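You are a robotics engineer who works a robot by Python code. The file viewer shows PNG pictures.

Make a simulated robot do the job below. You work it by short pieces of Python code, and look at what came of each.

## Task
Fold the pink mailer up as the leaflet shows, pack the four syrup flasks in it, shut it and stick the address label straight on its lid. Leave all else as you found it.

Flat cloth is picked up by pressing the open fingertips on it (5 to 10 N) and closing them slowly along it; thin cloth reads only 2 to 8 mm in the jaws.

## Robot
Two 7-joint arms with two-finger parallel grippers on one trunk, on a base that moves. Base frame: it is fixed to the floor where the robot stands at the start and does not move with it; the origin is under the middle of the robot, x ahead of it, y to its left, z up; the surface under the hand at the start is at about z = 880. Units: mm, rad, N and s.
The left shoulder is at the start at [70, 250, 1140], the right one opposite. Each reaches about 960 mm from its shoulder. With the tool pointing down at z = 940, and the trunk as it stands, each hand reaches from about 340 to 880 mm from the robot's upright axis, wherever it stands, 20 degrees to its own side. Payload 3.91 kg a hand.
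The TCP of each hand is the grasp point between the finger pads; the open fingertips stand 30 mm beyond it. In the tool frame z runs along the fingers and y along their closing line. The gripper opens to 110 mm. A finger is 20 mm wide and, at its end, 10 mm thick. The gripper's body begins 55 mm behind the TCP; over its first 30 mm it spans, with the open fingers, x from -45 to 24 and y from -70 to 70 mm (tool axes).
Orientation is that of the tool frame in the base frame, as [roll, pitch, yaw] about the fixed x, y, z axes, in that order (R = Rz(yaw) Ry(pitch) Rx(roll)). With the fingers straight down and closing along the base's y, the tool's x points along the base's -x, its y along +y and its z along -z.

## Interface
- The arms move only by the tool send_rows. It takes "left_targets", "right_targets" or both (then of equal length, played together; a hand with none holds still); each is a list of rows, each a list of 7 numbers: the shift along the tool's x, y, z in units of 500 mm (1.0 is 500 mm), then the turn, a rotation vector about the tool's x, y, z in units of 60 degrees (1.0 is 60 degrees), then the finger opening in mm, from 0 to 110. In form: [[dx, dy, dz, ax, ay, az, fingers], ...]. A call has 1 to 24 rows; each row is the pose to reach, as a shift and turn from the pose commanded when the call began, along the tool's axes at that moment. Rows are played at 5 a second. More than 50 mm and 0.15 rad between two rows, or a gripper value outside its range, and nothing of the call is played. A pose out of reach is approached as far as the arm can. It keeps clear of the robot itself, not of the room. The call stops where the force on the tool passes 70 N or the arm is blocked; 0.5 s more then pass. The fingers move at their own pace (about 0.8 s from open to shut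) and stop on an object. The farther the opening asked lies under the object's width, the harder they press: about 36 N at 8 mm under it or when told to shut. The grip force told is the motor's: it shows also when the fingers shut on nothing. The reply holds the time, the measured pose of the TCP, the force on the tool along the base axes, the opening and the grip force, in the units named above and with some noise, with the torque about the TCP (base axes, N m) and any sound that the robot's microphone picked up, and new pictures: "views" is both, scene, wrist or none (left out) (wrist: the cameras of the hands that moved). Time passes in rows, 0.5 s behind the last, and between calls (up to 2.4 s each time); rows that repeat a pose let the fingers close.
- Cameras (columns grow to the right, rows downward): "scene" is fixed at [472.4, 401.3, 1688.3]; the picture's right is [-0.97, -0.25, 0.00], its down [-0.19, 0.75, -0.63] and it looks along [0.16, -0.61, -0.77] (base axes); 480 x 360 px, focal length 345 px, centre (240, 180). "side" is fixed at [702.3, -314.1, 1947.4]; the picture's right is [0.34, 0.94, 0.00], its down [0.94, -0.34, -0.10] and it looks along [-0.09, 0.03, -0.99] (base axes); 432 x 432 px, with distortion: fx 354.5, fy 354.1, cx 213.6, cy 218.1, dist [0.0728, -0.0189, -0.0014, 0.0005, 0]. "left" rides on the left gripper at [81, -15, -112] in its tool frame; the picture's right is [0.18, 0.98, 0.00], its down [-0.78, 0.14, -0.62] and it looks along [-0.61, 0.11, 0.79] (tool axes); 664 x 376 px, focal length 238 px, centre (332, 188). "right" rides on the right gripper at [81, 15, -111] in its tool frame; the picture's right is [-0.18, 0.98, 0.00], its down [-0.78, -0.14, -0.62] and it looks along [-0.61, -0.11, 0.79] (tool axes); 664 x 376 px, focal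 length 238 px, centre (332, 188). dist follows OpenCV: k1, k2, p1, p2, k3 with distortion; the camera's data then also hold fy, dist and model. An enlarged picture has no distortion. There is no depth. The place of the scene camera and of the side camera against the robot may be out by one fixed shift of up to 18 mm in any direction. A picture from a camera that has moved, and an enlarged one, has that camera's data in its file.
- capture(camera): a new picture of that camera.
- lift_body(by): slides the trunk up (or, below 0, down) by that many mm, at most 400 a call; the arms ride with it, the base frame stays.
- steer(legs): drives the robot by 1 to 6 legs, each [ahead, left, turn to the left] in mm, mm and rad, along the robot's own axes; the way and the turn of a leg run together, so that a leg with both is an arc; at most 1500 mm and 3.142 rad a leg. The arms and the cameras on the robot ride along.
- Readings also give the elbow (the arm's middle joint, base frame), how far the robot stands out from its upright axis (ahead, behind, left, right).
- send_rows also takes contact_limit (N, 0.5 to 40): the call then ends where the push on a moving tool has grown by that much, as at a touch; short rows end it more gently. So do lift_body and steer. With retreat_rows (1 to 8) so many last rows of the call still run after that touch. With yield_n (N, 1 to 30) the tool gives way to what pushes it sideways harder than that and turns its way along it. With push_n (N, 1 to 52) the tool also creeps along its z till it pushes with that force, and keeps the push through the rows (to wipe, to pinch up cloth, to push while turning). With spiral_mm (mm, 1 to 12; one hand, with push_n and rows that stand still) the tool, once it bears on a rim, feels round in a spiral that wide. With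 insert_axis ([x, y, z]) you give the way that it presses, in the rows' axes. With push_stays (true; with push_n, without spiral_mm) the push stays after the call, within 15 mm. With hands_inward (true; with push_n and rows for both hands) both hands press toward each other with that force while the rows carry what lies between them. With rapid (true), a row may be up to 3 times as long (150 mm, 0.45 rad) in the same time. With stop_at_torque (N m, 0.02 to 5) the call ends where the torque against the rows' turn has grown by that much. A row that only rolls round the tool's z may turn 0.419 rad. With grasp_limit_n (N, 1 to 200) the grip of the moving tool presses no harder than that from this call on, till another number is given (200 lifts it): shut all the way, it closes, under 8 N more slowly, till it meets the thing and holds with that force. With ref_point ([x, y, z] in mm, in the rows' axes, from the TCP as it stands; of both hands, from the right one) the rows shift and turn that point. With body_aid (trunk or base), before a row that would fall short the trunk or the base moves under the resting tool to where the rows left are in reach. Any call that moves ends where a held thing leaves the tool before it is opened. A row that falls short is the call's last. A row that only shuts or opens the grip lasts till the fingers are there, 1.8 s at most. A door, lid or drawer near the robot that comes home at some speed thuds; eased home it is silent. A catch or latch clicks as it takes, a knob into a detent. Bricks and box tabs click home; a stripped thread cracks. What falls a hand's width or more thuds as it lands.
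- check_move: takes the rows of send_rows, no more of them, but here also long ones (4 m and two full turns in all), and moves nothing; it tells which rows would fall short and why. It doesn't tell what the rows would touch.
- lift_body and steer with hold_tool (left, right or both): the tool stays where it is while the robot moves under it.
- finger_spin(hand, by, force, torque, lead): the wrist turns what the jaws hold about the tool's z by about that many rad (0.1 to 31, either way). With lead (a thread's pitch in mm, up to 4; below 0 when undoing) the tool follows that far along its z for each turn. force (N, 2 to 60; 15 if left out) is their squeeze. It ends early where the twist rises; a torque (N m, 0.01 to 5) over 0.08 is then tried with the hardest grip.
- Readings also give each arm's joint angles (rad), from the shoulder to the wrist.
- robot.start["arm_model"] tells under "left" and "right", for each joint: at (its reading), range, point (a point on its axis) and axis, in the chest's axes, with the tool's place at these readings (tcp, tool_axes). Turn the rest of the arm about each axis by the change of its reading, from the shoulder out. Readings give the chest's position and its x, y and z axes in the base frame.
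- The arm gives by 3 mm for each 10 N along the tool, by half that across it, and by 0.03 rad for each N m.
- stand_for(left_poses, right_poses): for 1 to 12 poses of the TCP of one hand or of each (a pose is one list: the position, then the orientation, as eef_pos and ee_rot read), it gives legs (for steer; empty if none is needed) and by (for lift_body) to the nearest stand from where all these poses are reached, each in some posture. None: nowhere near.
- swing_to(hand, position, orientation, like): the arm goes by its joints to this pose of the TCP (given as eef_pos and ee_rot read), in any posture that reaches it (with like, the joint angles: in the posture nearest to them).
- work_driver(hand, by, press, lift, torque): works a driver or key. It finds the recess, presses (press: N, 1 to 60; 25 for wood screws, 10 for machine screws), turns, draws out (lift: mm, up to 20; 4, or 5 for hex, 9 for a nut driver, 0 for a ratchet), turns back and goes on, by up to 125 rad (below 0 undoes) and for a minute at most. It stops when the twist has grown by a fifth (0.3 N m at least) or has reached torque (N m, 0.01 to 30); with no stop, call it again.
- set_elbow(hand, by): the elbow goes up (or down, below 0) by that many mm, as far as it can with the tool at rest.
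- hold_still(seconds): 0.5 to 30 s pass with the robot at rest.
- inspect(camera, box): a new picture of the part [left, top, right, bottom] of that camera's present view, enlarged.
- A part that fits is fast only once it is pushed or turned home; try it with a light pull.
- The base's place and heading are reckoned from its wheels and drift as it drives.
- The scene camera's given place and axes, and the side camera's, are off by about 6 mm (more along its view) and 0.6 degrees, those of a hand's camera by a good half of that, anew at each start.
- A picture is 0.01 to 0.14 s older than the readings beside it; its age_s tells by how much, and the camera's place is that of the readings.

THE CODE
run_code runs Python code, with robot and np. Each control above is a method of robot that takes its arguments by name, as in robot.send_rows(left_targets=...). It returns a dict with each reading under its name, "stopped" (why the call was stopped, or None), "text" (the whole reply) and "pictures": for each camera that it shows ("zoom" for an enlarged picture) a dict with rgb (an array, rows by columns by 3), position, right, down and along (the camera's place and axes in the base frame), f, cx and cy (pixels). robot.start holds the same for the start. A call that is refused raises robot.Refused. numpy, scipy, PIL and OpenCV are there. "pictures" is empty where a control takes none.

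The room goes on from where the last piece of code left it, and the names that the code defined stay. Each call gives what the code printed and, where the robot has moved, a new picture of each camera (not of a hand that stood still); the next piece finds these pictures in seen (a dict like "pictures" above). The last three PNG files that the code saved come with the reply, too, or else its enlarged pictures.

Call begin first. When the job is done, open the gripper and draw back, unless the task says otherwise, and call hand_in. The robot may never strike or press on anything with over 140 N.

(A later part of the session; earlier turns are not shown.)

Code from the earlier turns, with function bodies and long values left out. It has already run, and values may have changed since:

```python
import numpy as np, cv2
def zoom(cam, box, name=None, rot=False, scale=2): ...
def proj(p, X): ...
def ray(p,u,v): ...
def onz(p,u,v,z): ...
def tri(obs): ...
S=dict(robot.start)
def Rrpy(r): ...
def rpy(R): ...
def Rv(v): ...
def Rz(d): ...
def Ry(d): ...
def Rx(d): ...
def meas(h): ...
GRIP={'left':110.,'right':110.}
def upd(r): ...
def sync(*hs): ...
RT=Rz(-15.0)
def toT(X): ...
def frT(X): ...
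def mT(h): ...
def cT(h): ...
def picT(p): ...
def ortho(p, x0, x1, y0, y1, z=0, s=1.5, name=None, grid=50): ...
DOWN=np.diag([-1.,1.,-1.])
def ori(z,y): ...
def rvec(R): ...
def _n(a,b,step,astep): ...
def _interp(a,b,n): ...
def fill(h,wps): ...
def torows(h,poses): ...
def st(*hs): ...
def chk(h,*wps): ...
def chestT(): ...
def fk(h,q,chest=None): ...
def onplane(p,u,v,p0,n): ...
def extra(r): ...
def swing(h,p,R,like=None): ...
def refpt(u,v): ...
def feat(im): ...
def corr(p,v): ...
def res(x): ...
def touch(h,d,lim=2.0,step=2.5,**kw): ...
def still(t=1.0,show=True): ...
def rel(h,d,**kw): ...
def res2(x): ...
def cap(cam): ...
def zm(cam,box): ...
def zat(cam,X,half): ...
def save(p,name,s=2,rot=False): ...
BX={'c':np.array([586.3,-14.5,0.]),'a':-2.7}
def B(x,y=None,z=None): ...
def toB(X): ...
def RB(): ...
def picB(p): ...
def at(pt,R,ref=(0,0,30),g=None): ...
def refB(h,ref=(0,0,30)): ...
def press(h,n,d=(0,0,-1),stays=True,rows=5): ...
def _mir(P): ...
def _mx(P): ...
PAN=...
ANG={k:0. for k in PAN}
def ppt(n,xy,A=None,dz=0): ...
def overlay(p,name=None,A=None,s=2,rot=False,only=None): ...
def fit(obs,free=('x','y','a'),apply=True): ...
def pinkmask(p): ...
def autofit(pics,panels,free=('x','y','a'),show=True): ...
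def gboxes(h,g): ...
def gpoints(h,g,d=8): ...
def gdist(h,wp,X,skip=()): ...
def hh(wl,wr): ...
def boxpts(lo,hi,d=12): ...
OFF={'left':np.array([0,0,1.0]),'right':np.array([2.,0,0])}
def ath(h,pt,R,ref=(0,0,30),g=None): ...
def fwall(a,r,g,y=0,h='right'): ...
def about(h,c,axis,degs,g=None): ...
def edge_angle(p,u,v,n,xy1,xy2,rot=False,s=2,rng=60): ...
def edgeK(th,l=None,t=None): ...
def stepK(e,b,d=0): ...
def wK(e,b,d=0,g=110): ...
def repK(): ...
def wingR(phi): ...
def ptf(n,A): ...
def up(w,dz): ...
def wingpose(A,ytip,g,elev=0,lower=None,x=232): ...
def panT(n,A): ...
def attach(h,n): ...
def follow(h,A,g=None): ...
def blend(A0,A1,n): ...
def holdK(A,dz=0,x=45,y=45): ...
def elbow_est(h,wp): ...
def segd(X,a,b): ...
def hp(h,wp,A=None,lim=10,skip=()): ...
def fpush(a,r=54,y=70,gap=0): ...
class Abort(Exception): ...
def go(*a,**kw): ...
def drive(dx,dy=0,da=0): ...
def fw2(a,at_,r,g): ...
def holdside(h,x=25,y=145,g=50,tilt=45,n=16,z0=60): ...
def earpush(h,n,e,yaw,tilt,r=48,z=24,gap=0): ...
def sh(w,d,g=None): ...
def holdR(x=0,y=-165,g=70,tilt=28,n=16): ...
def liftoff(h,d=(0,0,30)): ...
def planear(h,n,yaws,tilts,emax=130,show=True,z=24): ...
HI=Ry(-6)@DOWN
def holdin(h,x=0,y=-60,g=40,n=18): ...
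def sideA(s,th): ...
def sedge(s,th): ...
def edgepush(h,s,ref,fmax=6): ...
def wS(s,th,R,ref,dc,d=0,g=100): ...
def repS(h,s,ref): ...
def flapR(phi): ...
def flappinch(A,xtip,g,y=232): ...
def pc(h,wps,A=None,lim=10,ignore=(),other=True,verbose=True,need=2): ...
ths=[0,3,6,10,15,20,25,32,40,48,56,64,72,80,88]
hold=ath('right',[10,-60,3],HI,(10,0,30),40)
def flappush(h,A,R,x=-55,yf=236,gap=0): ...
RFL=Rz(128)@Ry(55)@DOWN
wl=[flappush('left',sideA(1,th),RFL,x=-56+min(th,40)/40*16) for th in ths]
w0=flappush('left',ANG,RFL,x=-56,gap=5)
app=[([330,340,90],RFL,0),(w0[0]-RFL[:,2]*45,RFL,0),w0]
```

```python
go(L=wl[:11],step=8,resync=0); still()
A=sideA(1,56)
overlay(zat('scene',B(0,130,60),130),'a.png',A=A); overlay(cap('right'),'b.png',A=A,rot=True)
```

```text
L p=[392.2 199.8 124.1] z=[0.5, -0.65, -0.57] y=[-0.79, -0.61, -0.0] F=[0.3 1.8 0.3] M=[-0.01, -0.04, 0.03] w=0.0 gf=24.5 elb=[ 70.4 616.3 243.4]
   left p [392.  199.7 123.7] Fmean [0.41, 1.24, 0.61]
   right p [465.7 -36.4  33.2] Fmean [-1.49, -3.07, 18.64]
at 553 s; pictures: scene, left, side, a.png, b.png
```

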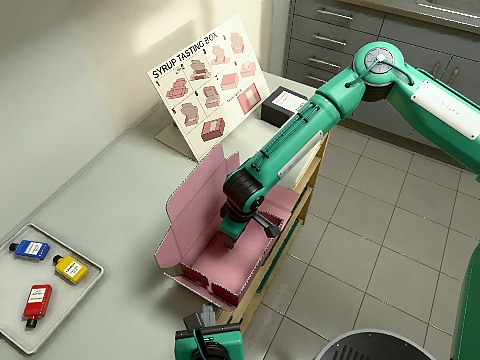

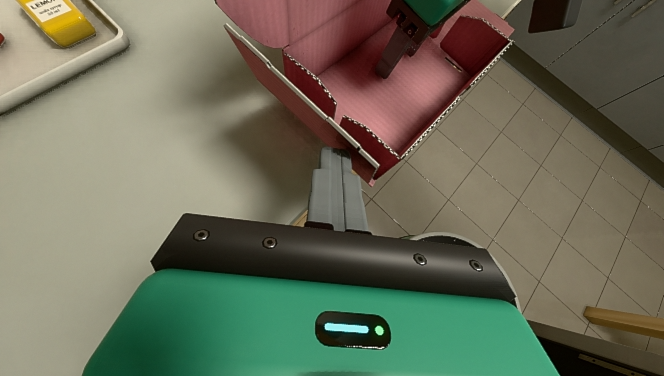

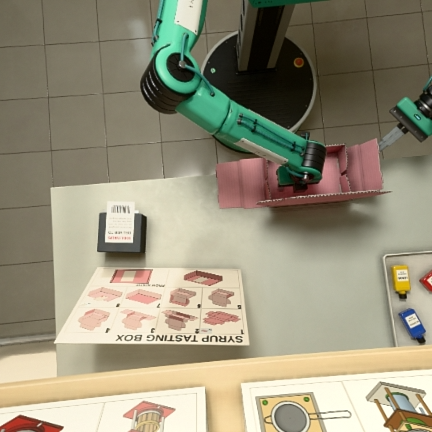

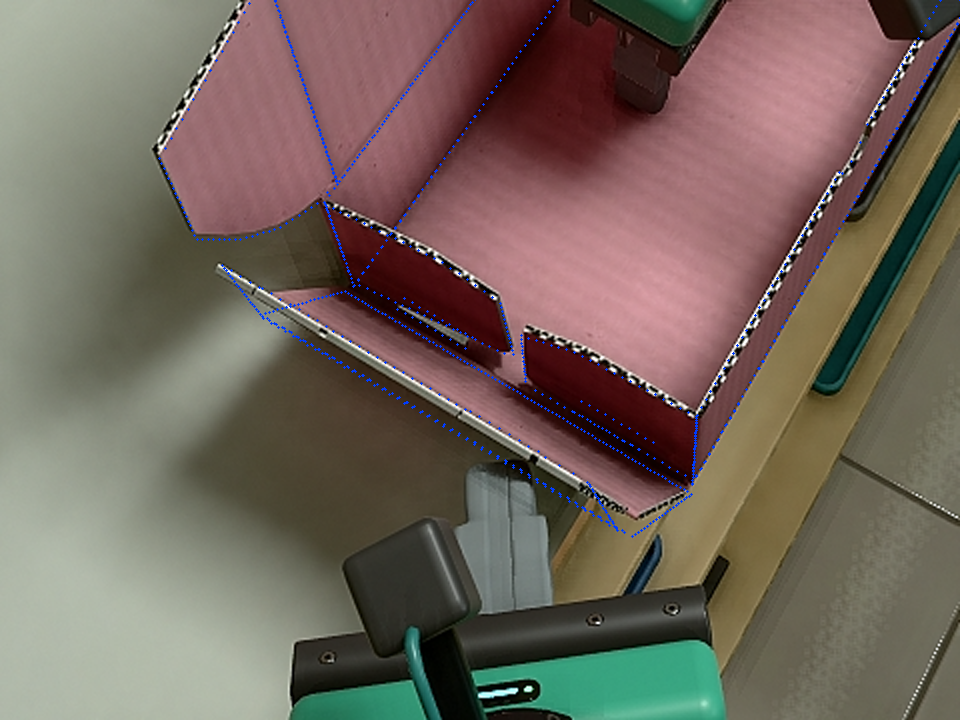

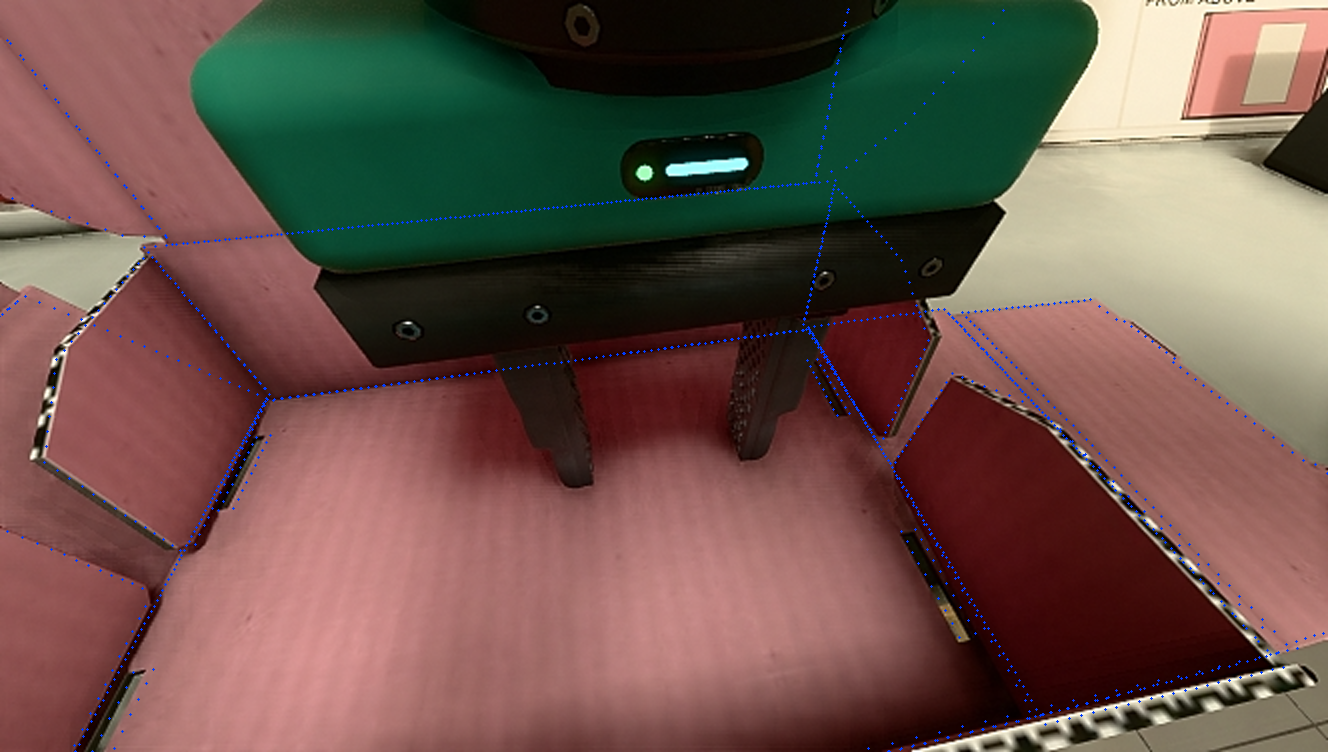

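```python
go(L=wl[11:14],step=6,resync=0); still()
save(zat('scene',B(0,110,70),120),'a.png')
go(L=wl[14:],step=4,resync=0); still()
save(zat('scene',B(0,110,70),120),'b.png')
go(L=wl[13:6:-1]+[sh(wl[7],[-10,40,10])],step=10,resync=0)
ANG.update(oL=55,sL=2,iL=2)
pd=zat('side',B(0,100,30),180); ps=zat('scene',B(0,100,50),160)
autofit([pd,ps],['oL','iL'],free=('oL','sL'))
overlay(ps,'c.png')
```

```text
L p=[392.  146.3 138.6] z=[0.5, -0.65, -0.57] y=[-0.79, -0.61, -0.0] F=[-0.1  1.1  0.4] M=[0.02, -0.0, 0.0] w=0.0 gf=24.6 elb=[114.3 591.9 229.5]
   left p [391.7 146.3 138.2] Fmean [0.37, 0.59, 0.78]
   right p [465.7 -36.3  33.2] Fmean [-1.73, -2.76, 18.54]
L p=[390.3 128.6 138. ] z=[0.5, -0.65, -0.57] y=[-0.8, -0.61, -0.0] F=[-0.1  1.8 -0.8] M=[0.02, -0.0, 0.0] w=0.0 gf=24.9 elb=[127.7 582.6 225.5]
   left p [390.3 128.8 138. ] Fmean [-0.7, 0.84, 0.47]
   right p [465.7 -36.3  33.2] Fmean [-1.44, -2.95, 18.43]
L p=[379.2 277.8 100.2] z=[0.5, -0.65, -0.57] y=[-0.79, -0.61, -0.0] F=[-0.   0.5 -0.5] M=[-0.02, 0.0, -0.03] w=0.0 gf=25.1 elb=[  4.8 636.9 262.7]
{'oL': 53.01, 'sL': 57.09} inliers 0.3
at 563 s; pictures: scene, left, side, a.png, b.png, c.png
```

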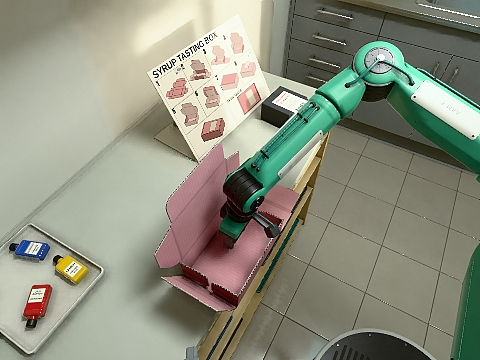

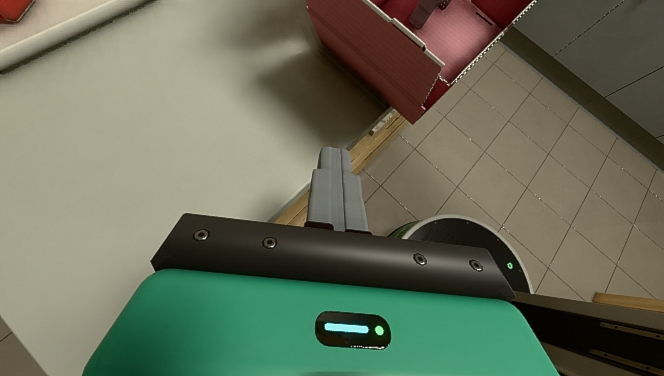

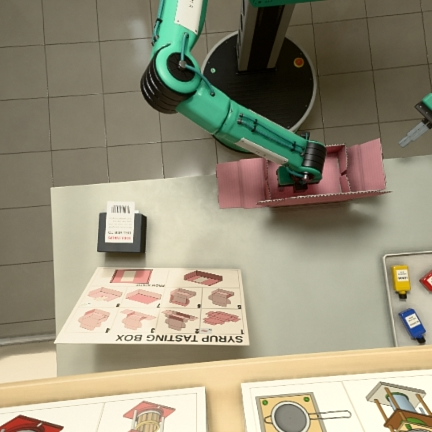

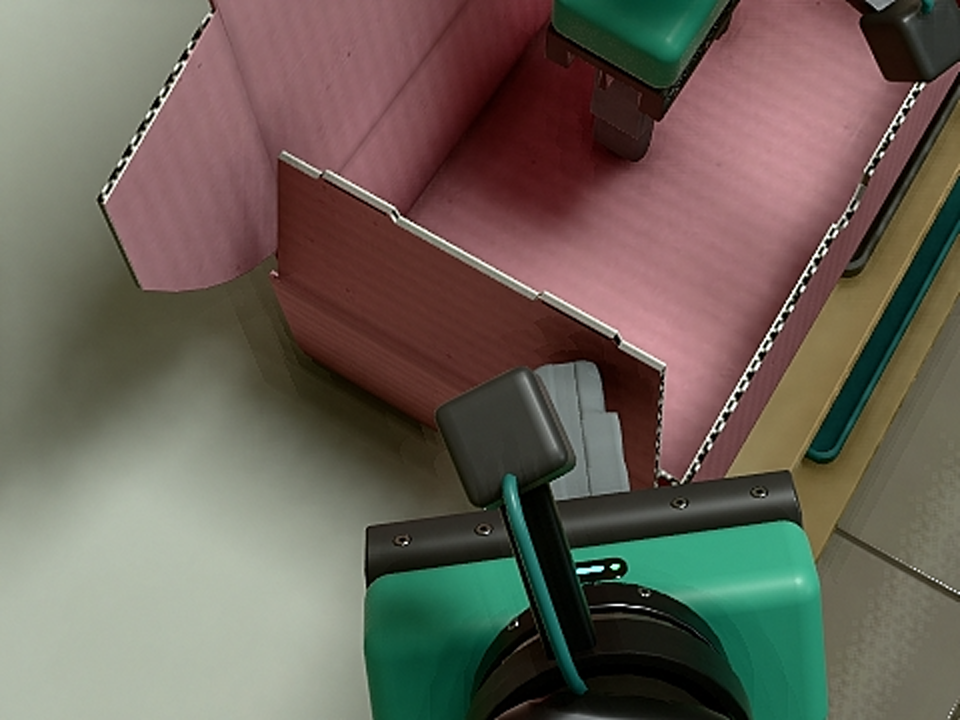

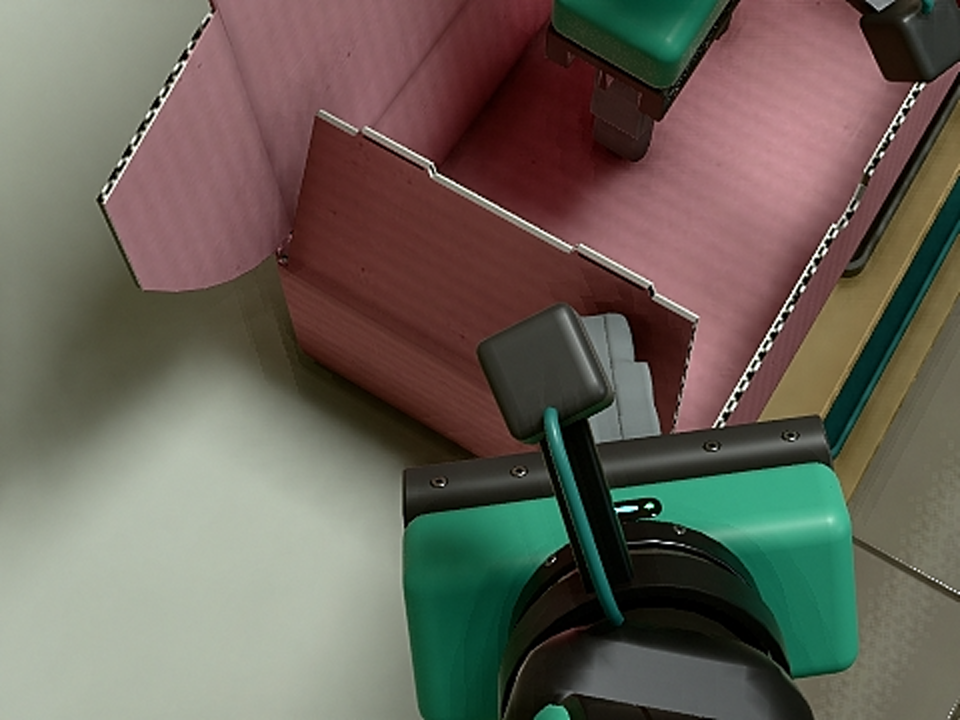

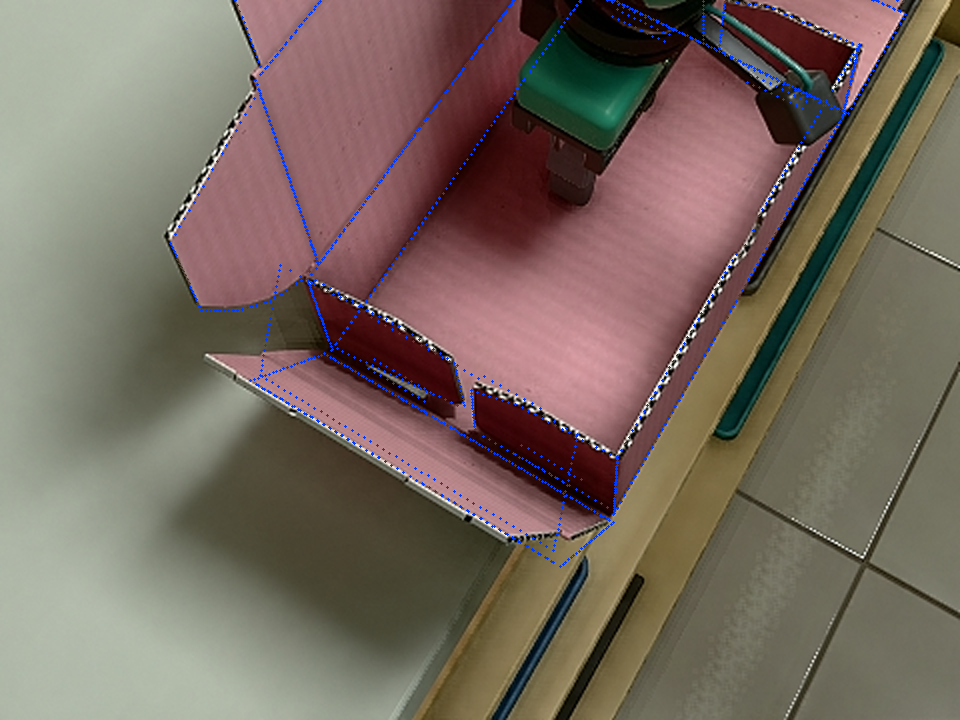

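```python
import inspect as _i
st()
print(ANG, BX)
```

```text
L p=[379.2 277.8 100.2] z=[0.5, -0.65, -0.57] y=[-0.79, -0.61, -0.0] F=[-0.   0.5 -0.5] M=[-0.02, 0.0, -0.03] w=0.0 gf=25.1 elb=[  4.8 636.9 262.7]
R p=[465.8 -36.3  33.2] z=[0.11, -0.0, -0.99] y=[0.01, 1.0, 0.0] F=[-1.4 -3.2 19.3] M=[-0.08, 0.2, -0.02] w=49.8 gf=0.0 elb=[ 299.8 -340.7  384.8]
{'base': 0.0, 'F': 88.5, 'K': np.float64(87.54717048187361), 'lid': 0, 'tuck': np.float64(-3.3196479875636373), 'eFL': 89, 'eKL': 94, 'wL': 0.0, 'oL': np.float64(53.009873415853164), 'sL': np.float64(57.08786564833364), 'iL': 2, 'eFR': 90, 'eKR': 90, 'wR': 0.0, 'oR': 0.0, 'sR': 0.0, 'iR': 0.0, 'pitch': 0, 'z': 0} {'c': array([445.5,   2.3,   0. ]), 'a': np.float64(-0.35377925983342084)}
at 563 s; pictures: none, as the robot has not moved
```

```python
ANG['oL']=62.; ANG['sL']=1.; ANG['iL']=1.
ps=cap('scene'); pd=cap('side'); pl=cap('left'); pr=cap('right')
overlay(pd,'a.png'); overlay(ps,'b.png'); overlay(pl,'c.png')
for k,v in PAN.items(): print(k,v[0],v[1],v[2],np.round(np.array(v[3]),1).tolist())
print(HI, OFF)
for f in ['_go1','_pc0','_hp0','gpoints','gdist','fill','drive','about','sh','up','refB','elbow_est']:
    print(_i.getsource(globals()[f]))
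print(S['left_joint angles'],S['right_joint angles'])
print([ (j['range']) for j in robot.start['arm_model']['left']['joints']] if 'joints' in robot.start['arm_model']['left'] else robot.start['arm_model']['left'])
```

```text
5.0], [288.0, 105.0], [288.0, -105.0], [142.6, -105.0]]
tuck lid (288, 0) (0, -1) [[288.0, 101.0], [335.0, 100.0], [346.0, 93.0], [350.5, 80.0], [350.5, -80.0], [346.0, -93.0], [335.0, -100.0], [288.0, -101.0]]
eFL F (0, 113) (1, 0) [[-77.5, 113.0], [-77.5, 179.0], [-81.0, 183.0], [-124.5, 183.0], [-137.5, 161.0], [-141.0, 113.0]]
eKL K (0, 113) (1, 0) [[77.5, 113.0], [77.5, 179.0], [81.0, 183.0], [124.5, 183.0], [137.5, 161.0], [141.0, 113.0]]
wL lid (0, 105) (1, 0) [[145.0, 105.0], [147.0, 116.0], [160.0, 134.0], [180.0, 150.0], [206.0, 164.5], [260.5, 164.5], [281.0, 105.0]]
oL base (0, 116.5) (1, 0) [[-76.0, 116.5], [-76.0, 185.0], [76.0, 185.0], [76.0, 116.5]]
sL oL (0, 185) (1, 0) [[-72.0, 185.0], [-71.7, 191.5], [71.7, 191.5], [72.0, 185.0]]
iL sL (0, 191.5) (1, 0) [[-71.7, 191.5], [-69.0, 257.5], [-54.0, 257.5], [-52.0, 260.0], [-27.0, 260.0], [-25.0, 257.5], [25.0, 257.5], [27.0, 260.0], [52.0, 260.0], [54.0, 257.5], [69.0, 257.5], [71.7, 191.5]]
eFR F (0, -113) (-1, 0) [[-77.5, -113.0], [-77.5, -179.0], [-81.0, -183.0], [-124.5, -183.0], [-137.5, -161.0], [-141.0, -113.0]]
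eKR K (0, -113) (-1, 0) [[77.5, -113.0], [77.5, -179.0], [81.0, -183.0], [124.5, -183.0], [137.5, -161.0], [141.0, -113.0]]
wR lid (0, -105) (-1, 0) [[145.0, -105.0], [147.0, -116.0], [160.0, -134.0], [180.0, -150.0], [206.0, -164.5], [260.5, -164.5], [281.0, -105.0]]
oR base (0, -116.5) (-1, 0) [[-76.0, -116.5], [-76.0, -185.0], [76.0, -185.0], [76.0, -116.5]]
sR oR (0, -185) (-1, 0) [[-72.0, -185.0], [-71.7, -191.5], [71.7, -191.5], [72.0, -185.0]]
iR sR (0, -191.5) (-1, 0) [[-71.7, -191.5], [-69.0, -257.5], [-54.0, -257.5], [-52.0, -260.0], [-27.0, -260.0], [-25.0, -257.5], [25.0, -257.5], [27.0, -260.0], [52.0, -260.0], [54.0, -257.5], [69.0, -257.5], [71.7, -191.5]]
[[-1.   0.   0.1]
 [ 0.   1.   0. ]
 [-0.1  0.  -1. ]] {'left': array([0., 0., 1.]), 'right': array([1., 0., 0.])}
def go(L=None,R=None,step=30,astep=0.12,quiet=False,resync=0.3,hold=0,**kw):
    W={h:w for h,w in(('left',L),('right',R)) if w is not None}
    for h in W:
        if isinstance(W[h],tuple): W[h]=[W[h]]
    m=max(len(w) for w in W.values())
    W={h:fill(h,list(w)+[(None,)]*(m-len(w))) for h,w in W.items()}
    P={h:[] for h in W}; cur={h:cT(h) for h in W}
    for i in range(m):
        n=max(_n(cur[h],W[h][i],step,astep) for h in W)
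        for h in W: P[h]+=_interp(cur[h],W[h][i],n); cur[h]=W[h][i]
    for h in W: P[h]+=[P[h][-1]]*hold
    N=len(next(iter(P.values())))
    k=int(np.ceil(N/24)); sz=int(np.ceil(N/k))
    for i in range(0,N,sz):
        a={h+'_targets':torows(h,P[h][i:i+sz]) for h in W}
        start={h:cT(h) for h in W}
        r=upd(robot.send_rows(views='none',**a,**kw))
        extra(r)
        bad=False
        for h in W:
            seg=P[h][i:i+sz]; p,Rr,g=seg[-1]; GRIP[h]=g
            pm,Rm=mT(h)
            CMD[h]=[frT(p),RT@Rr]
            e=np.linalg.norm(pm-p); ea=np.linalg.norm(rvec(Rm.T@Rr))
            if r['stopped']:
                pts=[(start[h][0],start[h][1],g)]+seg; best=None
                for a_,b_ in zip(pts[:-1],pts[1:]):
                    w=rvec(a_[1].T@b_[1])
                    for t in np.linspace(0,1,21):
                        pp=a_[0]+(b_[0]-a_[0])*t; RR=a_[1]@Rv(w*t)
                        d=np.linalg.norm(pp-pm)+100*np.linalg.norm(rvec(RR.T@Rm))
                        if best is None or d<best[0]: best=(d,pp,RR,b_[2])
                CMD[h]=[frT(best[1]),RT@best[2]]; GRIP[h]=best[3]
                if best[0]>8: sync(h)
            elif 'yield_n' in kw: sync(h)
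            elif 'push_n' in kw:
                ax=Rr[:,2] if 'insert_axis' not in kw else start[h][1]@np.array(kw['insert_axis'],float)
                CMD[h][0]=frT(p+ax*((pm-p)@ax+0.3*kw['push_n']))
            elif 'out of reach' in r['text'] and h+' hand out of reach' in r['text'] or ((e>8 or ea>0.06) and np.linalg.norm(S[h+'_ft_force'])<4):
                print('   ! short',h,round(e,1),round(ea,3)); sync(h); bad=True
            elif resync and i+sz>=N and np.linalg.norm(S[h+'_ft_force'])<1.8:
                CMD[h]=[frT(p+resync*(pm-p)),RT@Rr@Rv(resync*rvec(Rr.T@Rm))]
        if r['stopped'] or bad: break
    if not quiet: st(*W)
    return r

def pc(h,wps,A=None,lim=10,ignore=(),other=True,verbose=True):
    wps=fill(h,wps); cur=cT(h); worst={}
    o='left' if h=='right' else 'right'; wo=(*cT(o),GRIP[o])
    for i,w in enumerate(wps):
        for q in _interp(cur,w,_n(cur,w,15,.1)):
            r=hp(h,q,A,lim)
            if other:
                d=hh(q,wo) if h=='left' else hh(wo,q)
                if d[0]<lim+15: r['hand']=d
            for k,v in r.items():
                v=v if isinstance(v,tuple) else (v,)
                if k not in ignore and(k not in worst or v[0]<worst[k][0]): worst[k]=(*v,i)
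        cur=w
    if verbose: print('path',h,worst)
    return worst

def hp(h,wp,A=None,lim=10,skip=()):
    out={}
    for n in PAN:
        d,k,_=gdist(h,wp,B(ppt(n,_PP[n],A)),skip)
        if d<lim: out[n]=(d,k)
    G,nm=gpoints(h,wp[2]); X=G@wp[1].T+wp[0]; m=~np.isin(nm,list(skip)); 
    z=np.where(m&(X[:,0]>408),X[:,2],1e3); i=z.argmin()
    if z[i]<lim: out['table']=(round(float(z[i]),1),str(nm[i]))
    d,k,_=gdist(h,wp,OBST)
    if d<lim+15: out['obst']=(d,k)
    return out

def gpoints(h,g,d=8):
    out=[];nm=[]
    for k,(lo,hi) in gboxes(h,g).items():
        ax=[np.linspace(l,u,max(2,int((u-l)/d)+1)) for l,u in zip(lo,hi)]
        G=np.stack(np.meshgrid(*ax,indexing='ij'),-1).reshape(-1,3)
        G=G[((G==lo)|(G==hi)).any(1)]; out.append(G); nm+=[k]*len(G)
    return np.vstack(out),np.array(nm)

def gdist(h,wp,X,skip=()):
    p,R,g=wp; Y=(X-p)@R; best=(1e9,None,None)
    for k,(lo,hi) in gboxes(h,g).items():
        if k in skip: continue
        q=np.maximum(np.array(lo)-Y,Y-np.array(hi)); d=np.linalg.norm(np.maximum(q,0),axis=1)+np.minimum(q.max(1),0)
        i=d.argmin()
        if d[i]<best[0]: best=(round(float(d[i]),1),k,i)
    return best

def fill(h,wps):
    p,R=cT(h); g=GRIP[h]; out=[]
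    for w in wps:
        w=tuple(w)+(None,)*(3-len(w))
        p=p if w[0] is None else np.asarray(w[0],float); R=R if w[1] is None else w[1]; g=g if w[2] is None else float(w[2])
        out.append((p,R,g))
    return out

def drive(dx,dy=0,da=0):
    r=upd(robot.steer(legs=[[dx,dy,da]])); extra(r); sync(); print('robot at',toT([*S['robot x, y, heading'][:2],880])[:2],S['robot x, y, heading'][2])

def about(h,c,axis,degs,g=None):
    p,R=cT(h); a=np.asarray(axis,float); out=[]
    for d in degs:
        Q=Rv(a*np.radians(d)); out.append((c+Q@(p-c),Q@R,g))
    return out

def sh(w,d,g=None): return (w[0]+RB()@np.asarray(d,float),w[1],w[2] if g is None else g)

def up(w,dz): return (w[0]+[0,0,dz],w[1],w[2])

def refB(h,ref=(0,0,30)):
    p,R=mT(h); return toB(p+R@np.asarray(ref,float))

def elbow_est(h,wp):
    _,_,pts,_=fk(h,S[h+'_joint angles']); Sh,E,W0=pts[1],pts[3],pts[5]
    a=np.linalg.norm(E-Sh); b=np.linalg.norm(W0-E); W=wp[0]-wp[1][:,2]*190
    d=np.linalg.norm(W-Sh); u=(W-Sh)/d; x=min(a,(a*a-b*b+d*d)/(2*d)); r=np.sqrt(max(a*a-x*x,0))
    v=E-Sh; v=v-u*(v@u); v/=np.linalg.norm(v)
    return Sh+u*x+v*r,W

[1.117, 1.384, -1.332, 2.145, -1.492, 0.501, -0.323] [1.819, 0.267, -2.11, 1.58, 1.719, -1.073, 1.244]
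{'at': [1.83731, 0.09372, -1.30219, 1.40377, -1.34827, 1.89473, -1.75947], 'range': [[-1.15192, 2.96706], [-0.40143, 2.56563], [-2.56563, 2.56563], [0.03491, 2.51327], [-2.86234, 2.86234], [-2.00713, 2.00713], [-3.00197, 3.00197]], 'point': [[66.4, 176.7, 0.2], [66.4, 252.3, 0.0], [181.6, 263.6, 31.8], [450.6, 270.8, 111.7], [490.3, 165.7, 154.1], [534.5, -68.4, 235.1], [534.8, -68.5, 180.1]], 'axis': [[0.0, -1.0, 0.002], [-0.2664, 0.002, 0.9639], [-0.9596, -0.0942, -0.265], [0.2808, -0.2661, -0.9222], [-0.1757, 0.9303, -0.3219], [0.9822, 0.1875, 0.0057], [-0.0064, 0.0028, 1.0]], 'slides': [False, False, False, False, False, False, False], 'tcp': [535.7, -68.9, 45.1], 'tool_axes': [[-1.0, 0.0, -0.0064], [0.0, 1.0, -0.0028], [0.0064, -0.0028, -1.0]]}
at 563 s; pictures: a.png, b.png, c.png
```

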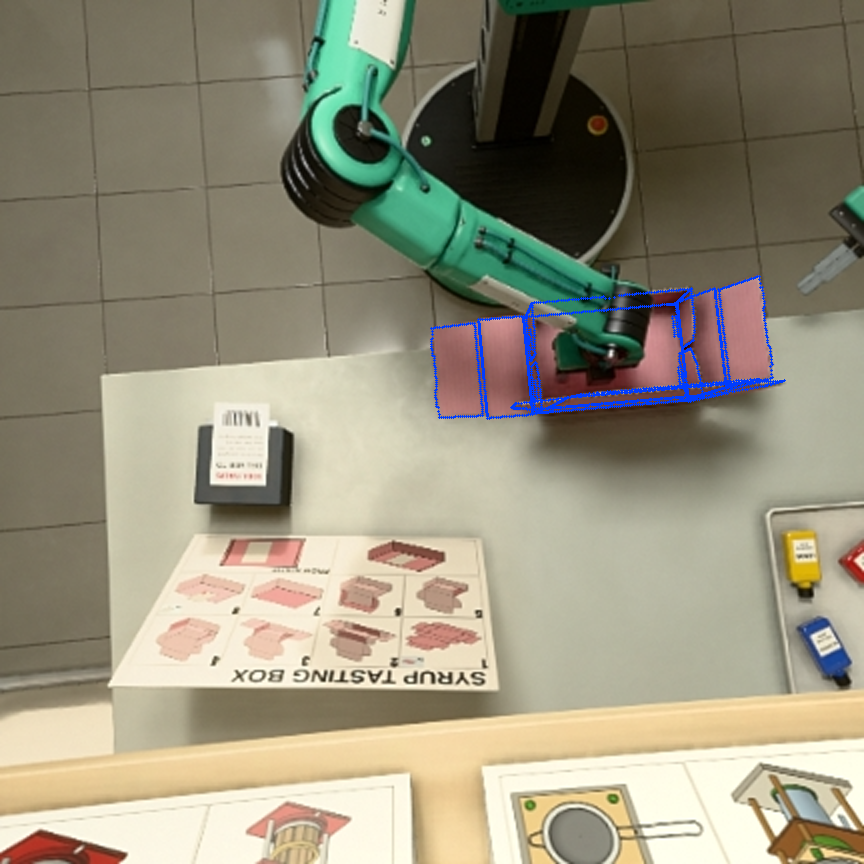

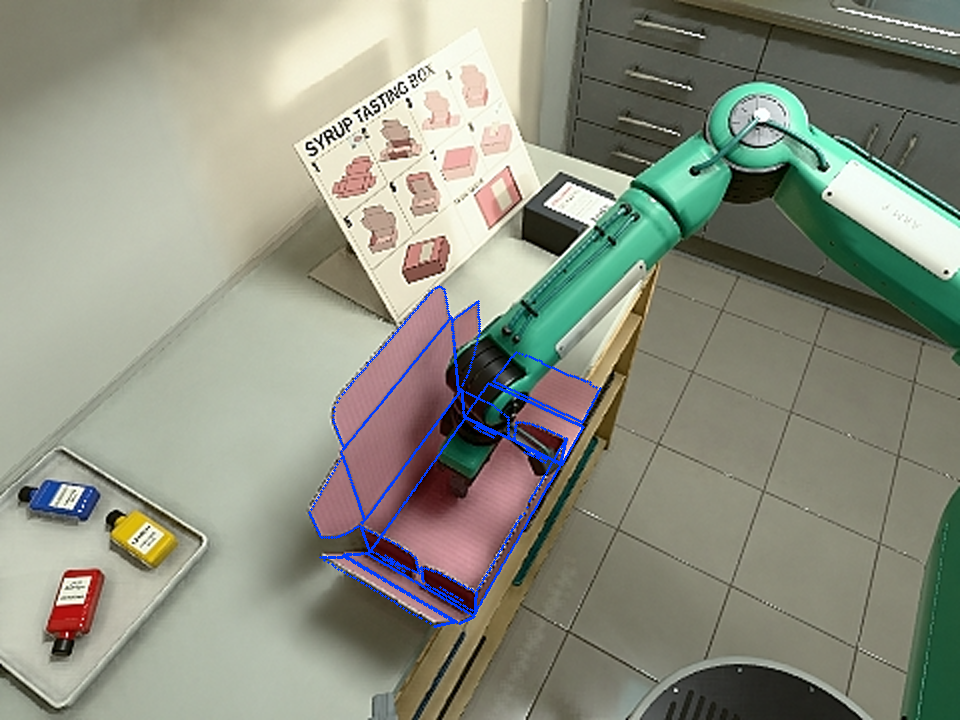

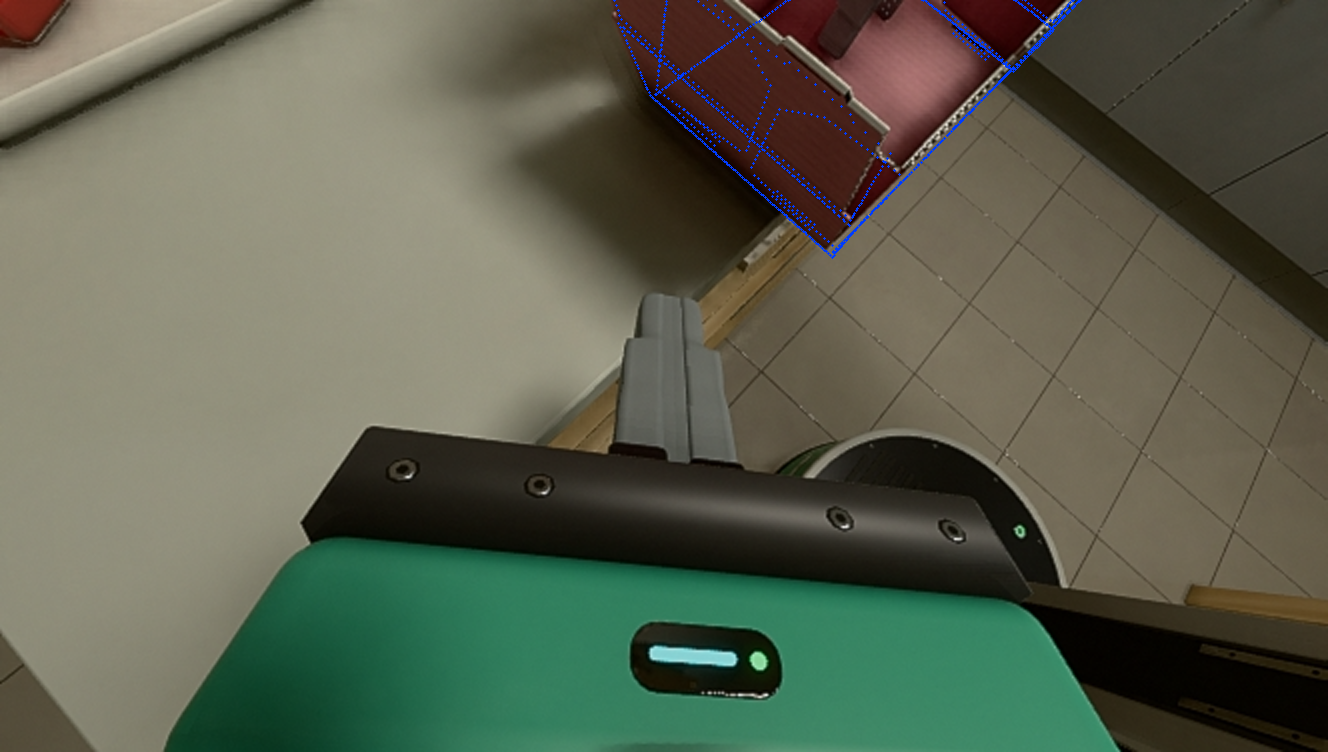

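```python
save(pl,'a.png',2)
z=zat('side',B([0,190,60]),45); save(z,'b.png',1)
z2=zat('scene',B([0,160,60]),60); save(z2,'c.png',1)
print(ths)
```

```text
[0, 3, 6, 10, 15, 20, 25, 32, 40, 48, 56, 64, 72, 80, 88]
at 563 s; pictures: a.png, b.png, c.png
```

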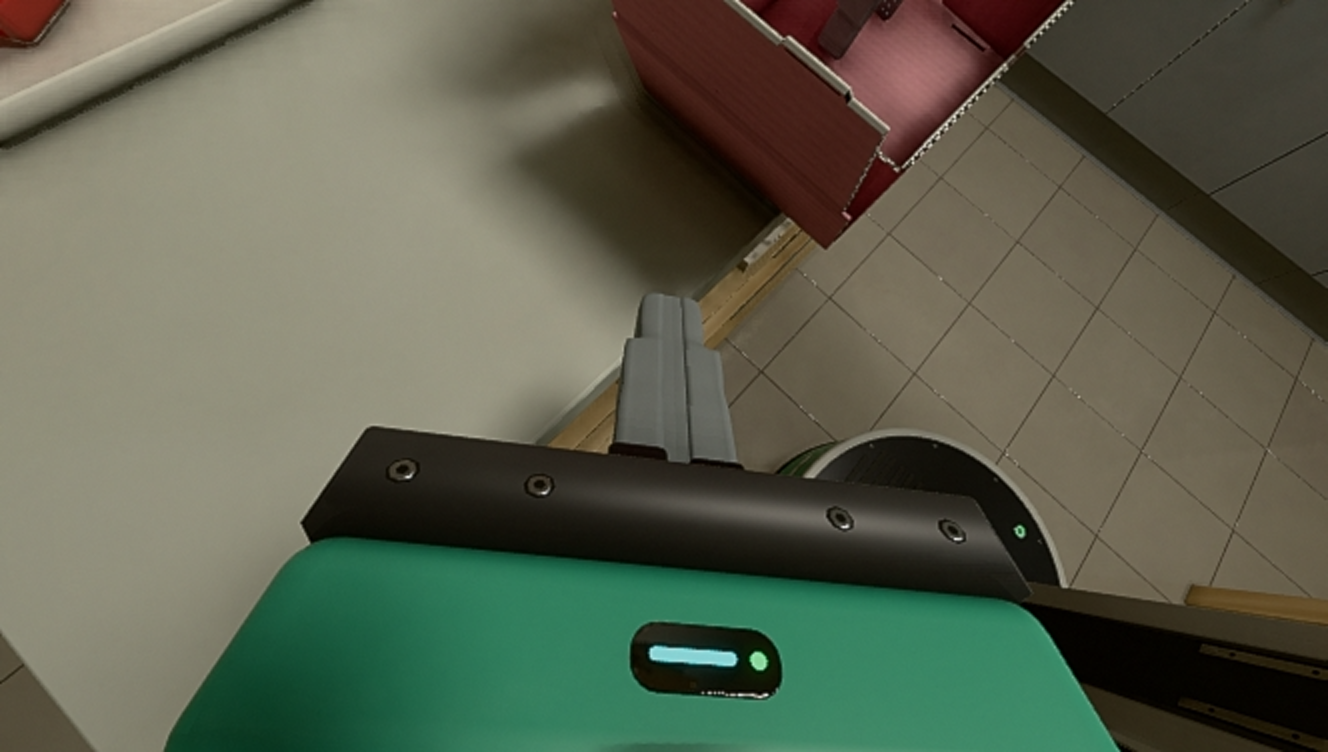

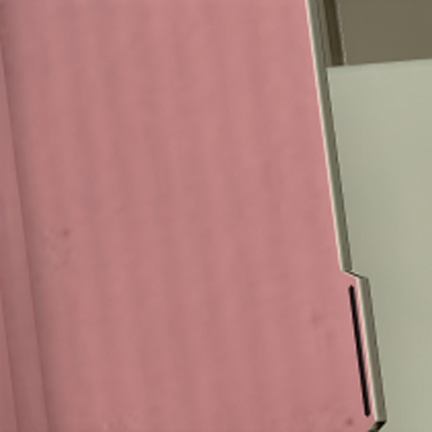

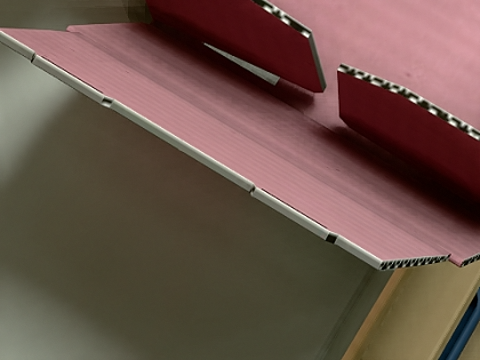

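```python
liftoff('right',(0,0,30))
RFR=Rz(52)@Ry(-55)@DOWN
w=[ath('right',[0,-40,130],HI,(10,0,30),50),ath('right',[-60,-200,150],HI,(10,0,30),0)]
pc('right',w,ignore=('base',)); go(R=w)
WF=[flappush('right',sideA(-1,t),RFR,gap=(6 if t==0 else 0)) for t in ths]
for t,w_ in zip(ths,WF): print(t,toB(w_[0]+w_[1]@[0,0,30]).round(1),hp('right',w_,sideA(-1,t),lim=12))
w0=WF[0]; pre=[(w0[0]+[-60,-50,110],RFR,0),(w0[0]+[-45,-35,0],RFR,0),w0]
chk('right',*pre,*WF[1:])
```

```text
path right {}
R p=[ 390.1 -197.8  179.8] z=[0.11, 0.01, -0.99] y=[0.01, 1.0, 0.01] F=[ 0.4 -0.3 -0.4] M=[0.0, 0.0, -0.02] w=0.0 gf=27.8 elb=[ 181.8 -508.1  453.9]
0 [ -54.  -236.   -37.2] {'iR': (6.6, 'F-')}
3 [ -54.  -238.7  -18.3] {'iR': (1.7, 'F+')}
6 [ -54.  -239.9   -5.8] {'iR': (1.6, 'F+')}
10 [ -54.  -239.6    9.7] {'iR': (2.2, 'F+')}
15 [ -54.  -236.2   28.6] {'iR': (2.0, 'f+')}
20 [ -54.  -230.    45.7] {'iR': (1.6, 'f+')}
25 [ -54.  -223.4   59.4] {'iR': (1.9, 'f+')}
32 [ -54.  -215.5   72. ] {'iR': (2.2, 'f+')}
40 [ -54.  -204.4   85.2] {'iR': (2.0, 'f+')}
48 [ -54.  -191.4   96.8] {'iR': (2.2, 'f+')}
56 [ -54.  -176.6  106.4] {'iR': (2.3, 'f+')}
64 [ -54.  -160.3  113.8] {'iR': (2.0, 'f+')}
72 [ -54.  -143.   118.6] {'iR': (2.2, 'f+')}
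80 [ -54.  -125.1  120.8] {'iR': (2.1, 'f+')}
88 [ -54.  -107.   120.2] {'iR': (1.8, 'f+')}
every row is in reach
at 567 s; pictures: scene, right, side
```

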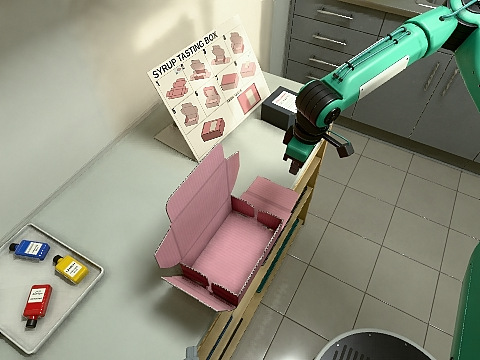

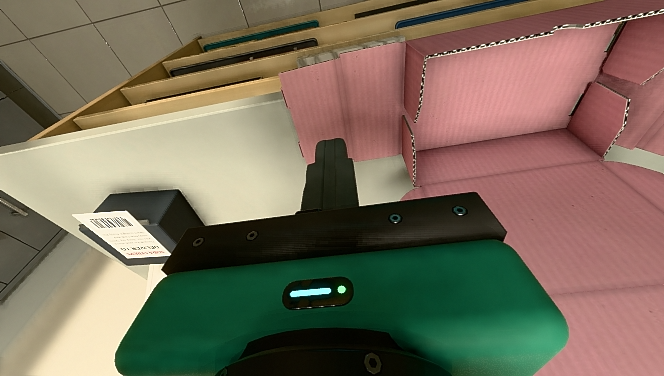

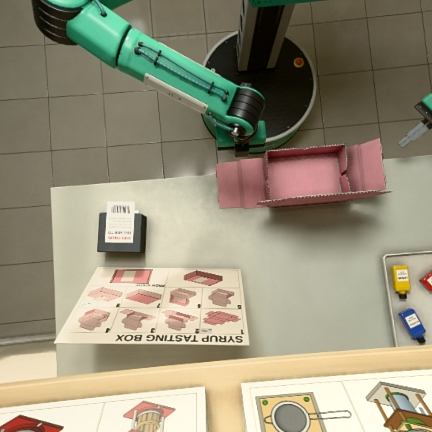

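```python
pL,RL=cT('left')
w=[(pL+[-20,10,110],RL,0),ath('left',[-20,110,190],HI,(10,0,30),50),ath('left',[0,40,150],HI,(10,0,30),50)]
pc('left',w); chk('left',*w)
go(R=pre[0],quiet=True)
go(L=w)
print(S['left_joint angles'],S['right_joint angles'])
holdin('left',x=12,y=35,g=50)
```

```text
path left {}
every row is in reach
L p=[451.   41.8 179.9] z=[0.11, 0.0, -0.99] y=[0.0, 1.0, 0.0] F=[ 0.4  0.5 -0.7] M=[-0.02, 0.0, 0.01] w=50.1 gf=0.1 elb=[294.2 383.2 317.4]
[1.62, 0.394, -1.445, 1.642, -1.62, 1.677, -1.908] [1.881, 1.578, -2.204, 2.288, 1.716, -0.396, -0.436]
path left {}
   > stopped in row 6 (left hand): the force on the tool changed by as much as was asked; the commanded pose now lies on the row's line, as far along as the tool got
holder at [14.  33.8  3.9]
L p=[466.1  36.1  34.5] z=[0.11, -0.0, -0.99] y=[0.01, 1.0, 0.0] F=[ 0.5  1.5 17.4] M=[0.06, 0.09, -0.01] w=50.3 gf=0.0 elb=[296.4 374.9 242.8]
at 582 s; pictures: scene, right, left, side
```

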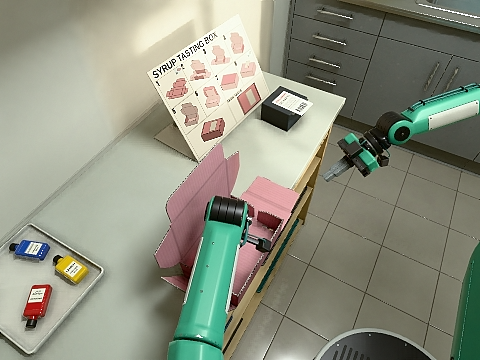

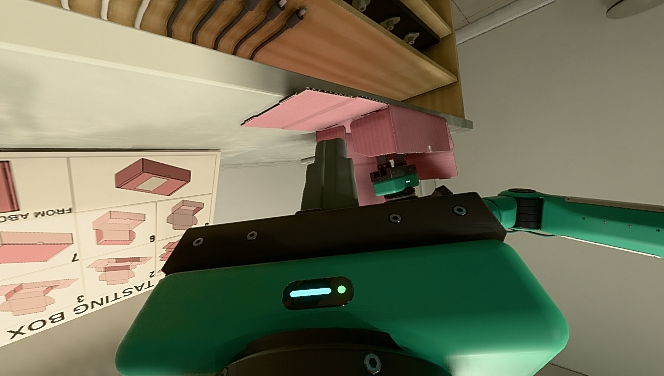

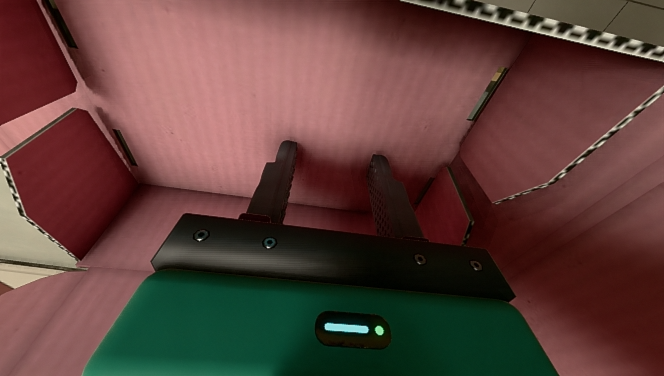

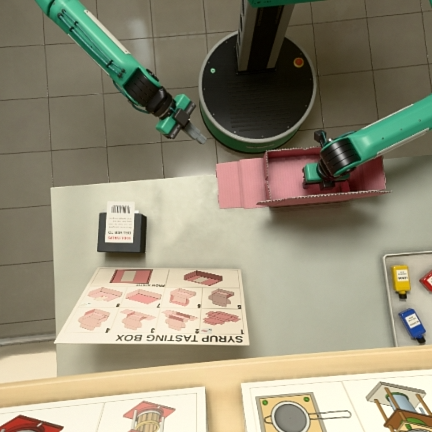

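```python
go(R=pre[1],quiet=True)
go(R=WF[0],contact_limit=2)
for t,w_ in list(zip(ths,WF))[1:7]:
    go(R=w_,step=10,quiet=True,resync=0); print(t,refB('right').round(1),np.round(RT.T@S['right_ft_force'],1) if False else np.round(S['right_ft_force'],1),np.round(S['left_ft_force'],1))
```

```text
R p=[ 373.6 -251.2  -20.9] z=[0.51, 0.64, -0.57] y=[-0.78, 0.62, 0.0] F=[ 0.9 -0.1  0.2] M=[0.01, -0.02, -0.01] w=0.0 gf=27.7 elb=[  57.7 -624.5  250.7]
3 [ -53.8 -237.4  -18.7] [-0.1  0.1  0.1] [ 0.4  0.9 17.2]
6 [ -53.2 -239.4   -6. ] [ 0.2 -0.6  0.5] [ 0.4  0.  17.8]
10 [ -54.4 -239.4   10.1] [-0.9 -0.1  0.2] [ 1.5 -0.3 18.2]
15 [ -54.4 -234.9   27.4] [-0.5  0.4 -2. ] [ 1.3  0.6 17.1]
20 [ -53.6 -230.1   44. ] [-0.6  0.8 -1.7] [ 1.3  1.5 16.8]
25 [ -53.4 -223.3   58.8] [-0.3  0.4 -1.2] [ 1.6  0.7 17.4]
at 592 s; pictures: scene, right, side
```

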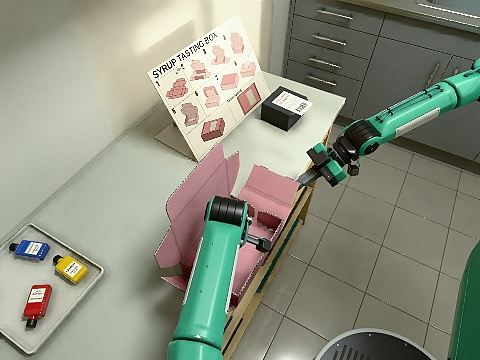

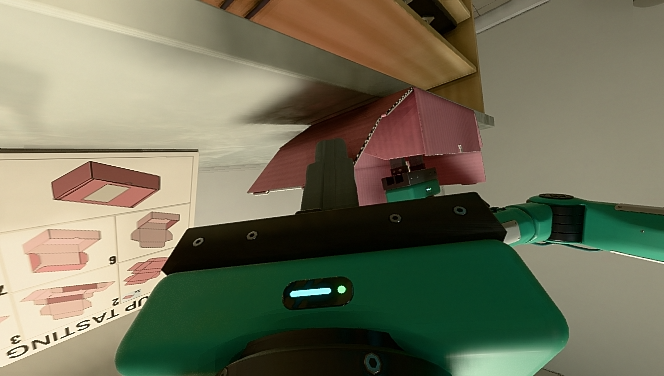

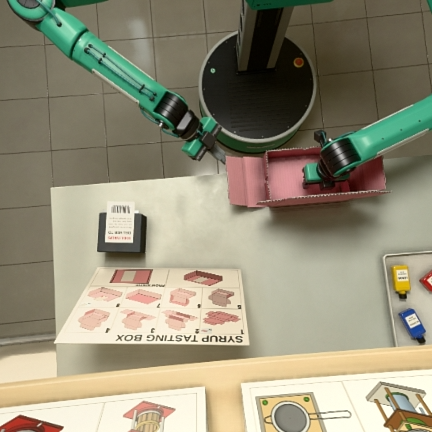

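```python
wl=(*cT('left'),GRIP['left'])
print(hh(wl,WF[-1]))
for t,w_ in list(zip(ths,WF))[7:]:
    go(R=w_,step=10,quiet=True,resync=0); print(t,refB('right').round(1),np.round(S['right_ft_force'],1),np.round(S['left_ft_force'],1))
pd=cap('side'); ps=cap('scene')
A=sideA(-1,88)
overlay(pd,'a.png',A); overlay(ps,'b.png',A)
```

```text
(77.8, 'rail', 'f+')
32 [ -54.2 -214.2   70.7] [-0.4 -2.1 -1.1] [ 0.2  0.3 17.5]
40 [ -52.7 -203.2   85.7] [ 0.3 -0.4 -1.5] [ 1.2  0.7 16.6]
48 [ -52.7 -191.2   96. ] [-0.3 -1.4 -0.4] [ 1.5  0.4 18. ]
56 [ -54.  -176.7  106.3] [-0.6 -1.1 -0.5] [ 0.4  1.8 16.5]
64 [ -52.5 -158.2  112.8] [ 0.7 -0.8 -1.1] [ 0.3 -0.1 17.2]
72 [ -54.3 -142.6  116.1] [-0.8 -0.4 -1.6] [ 2.4  0.5 17.3]
80 [ -53.5 -123.7  120.8] [ 0.4 -0.5  1.5] [ 1.7  1.  17.3]
88 [ -53.8 -107.   120.1] [ 0.  -2.1 -0.6] [ 1.2  1.4 16.7]
at 599 s; pictures: scene, right, side, a.png, b.png
```

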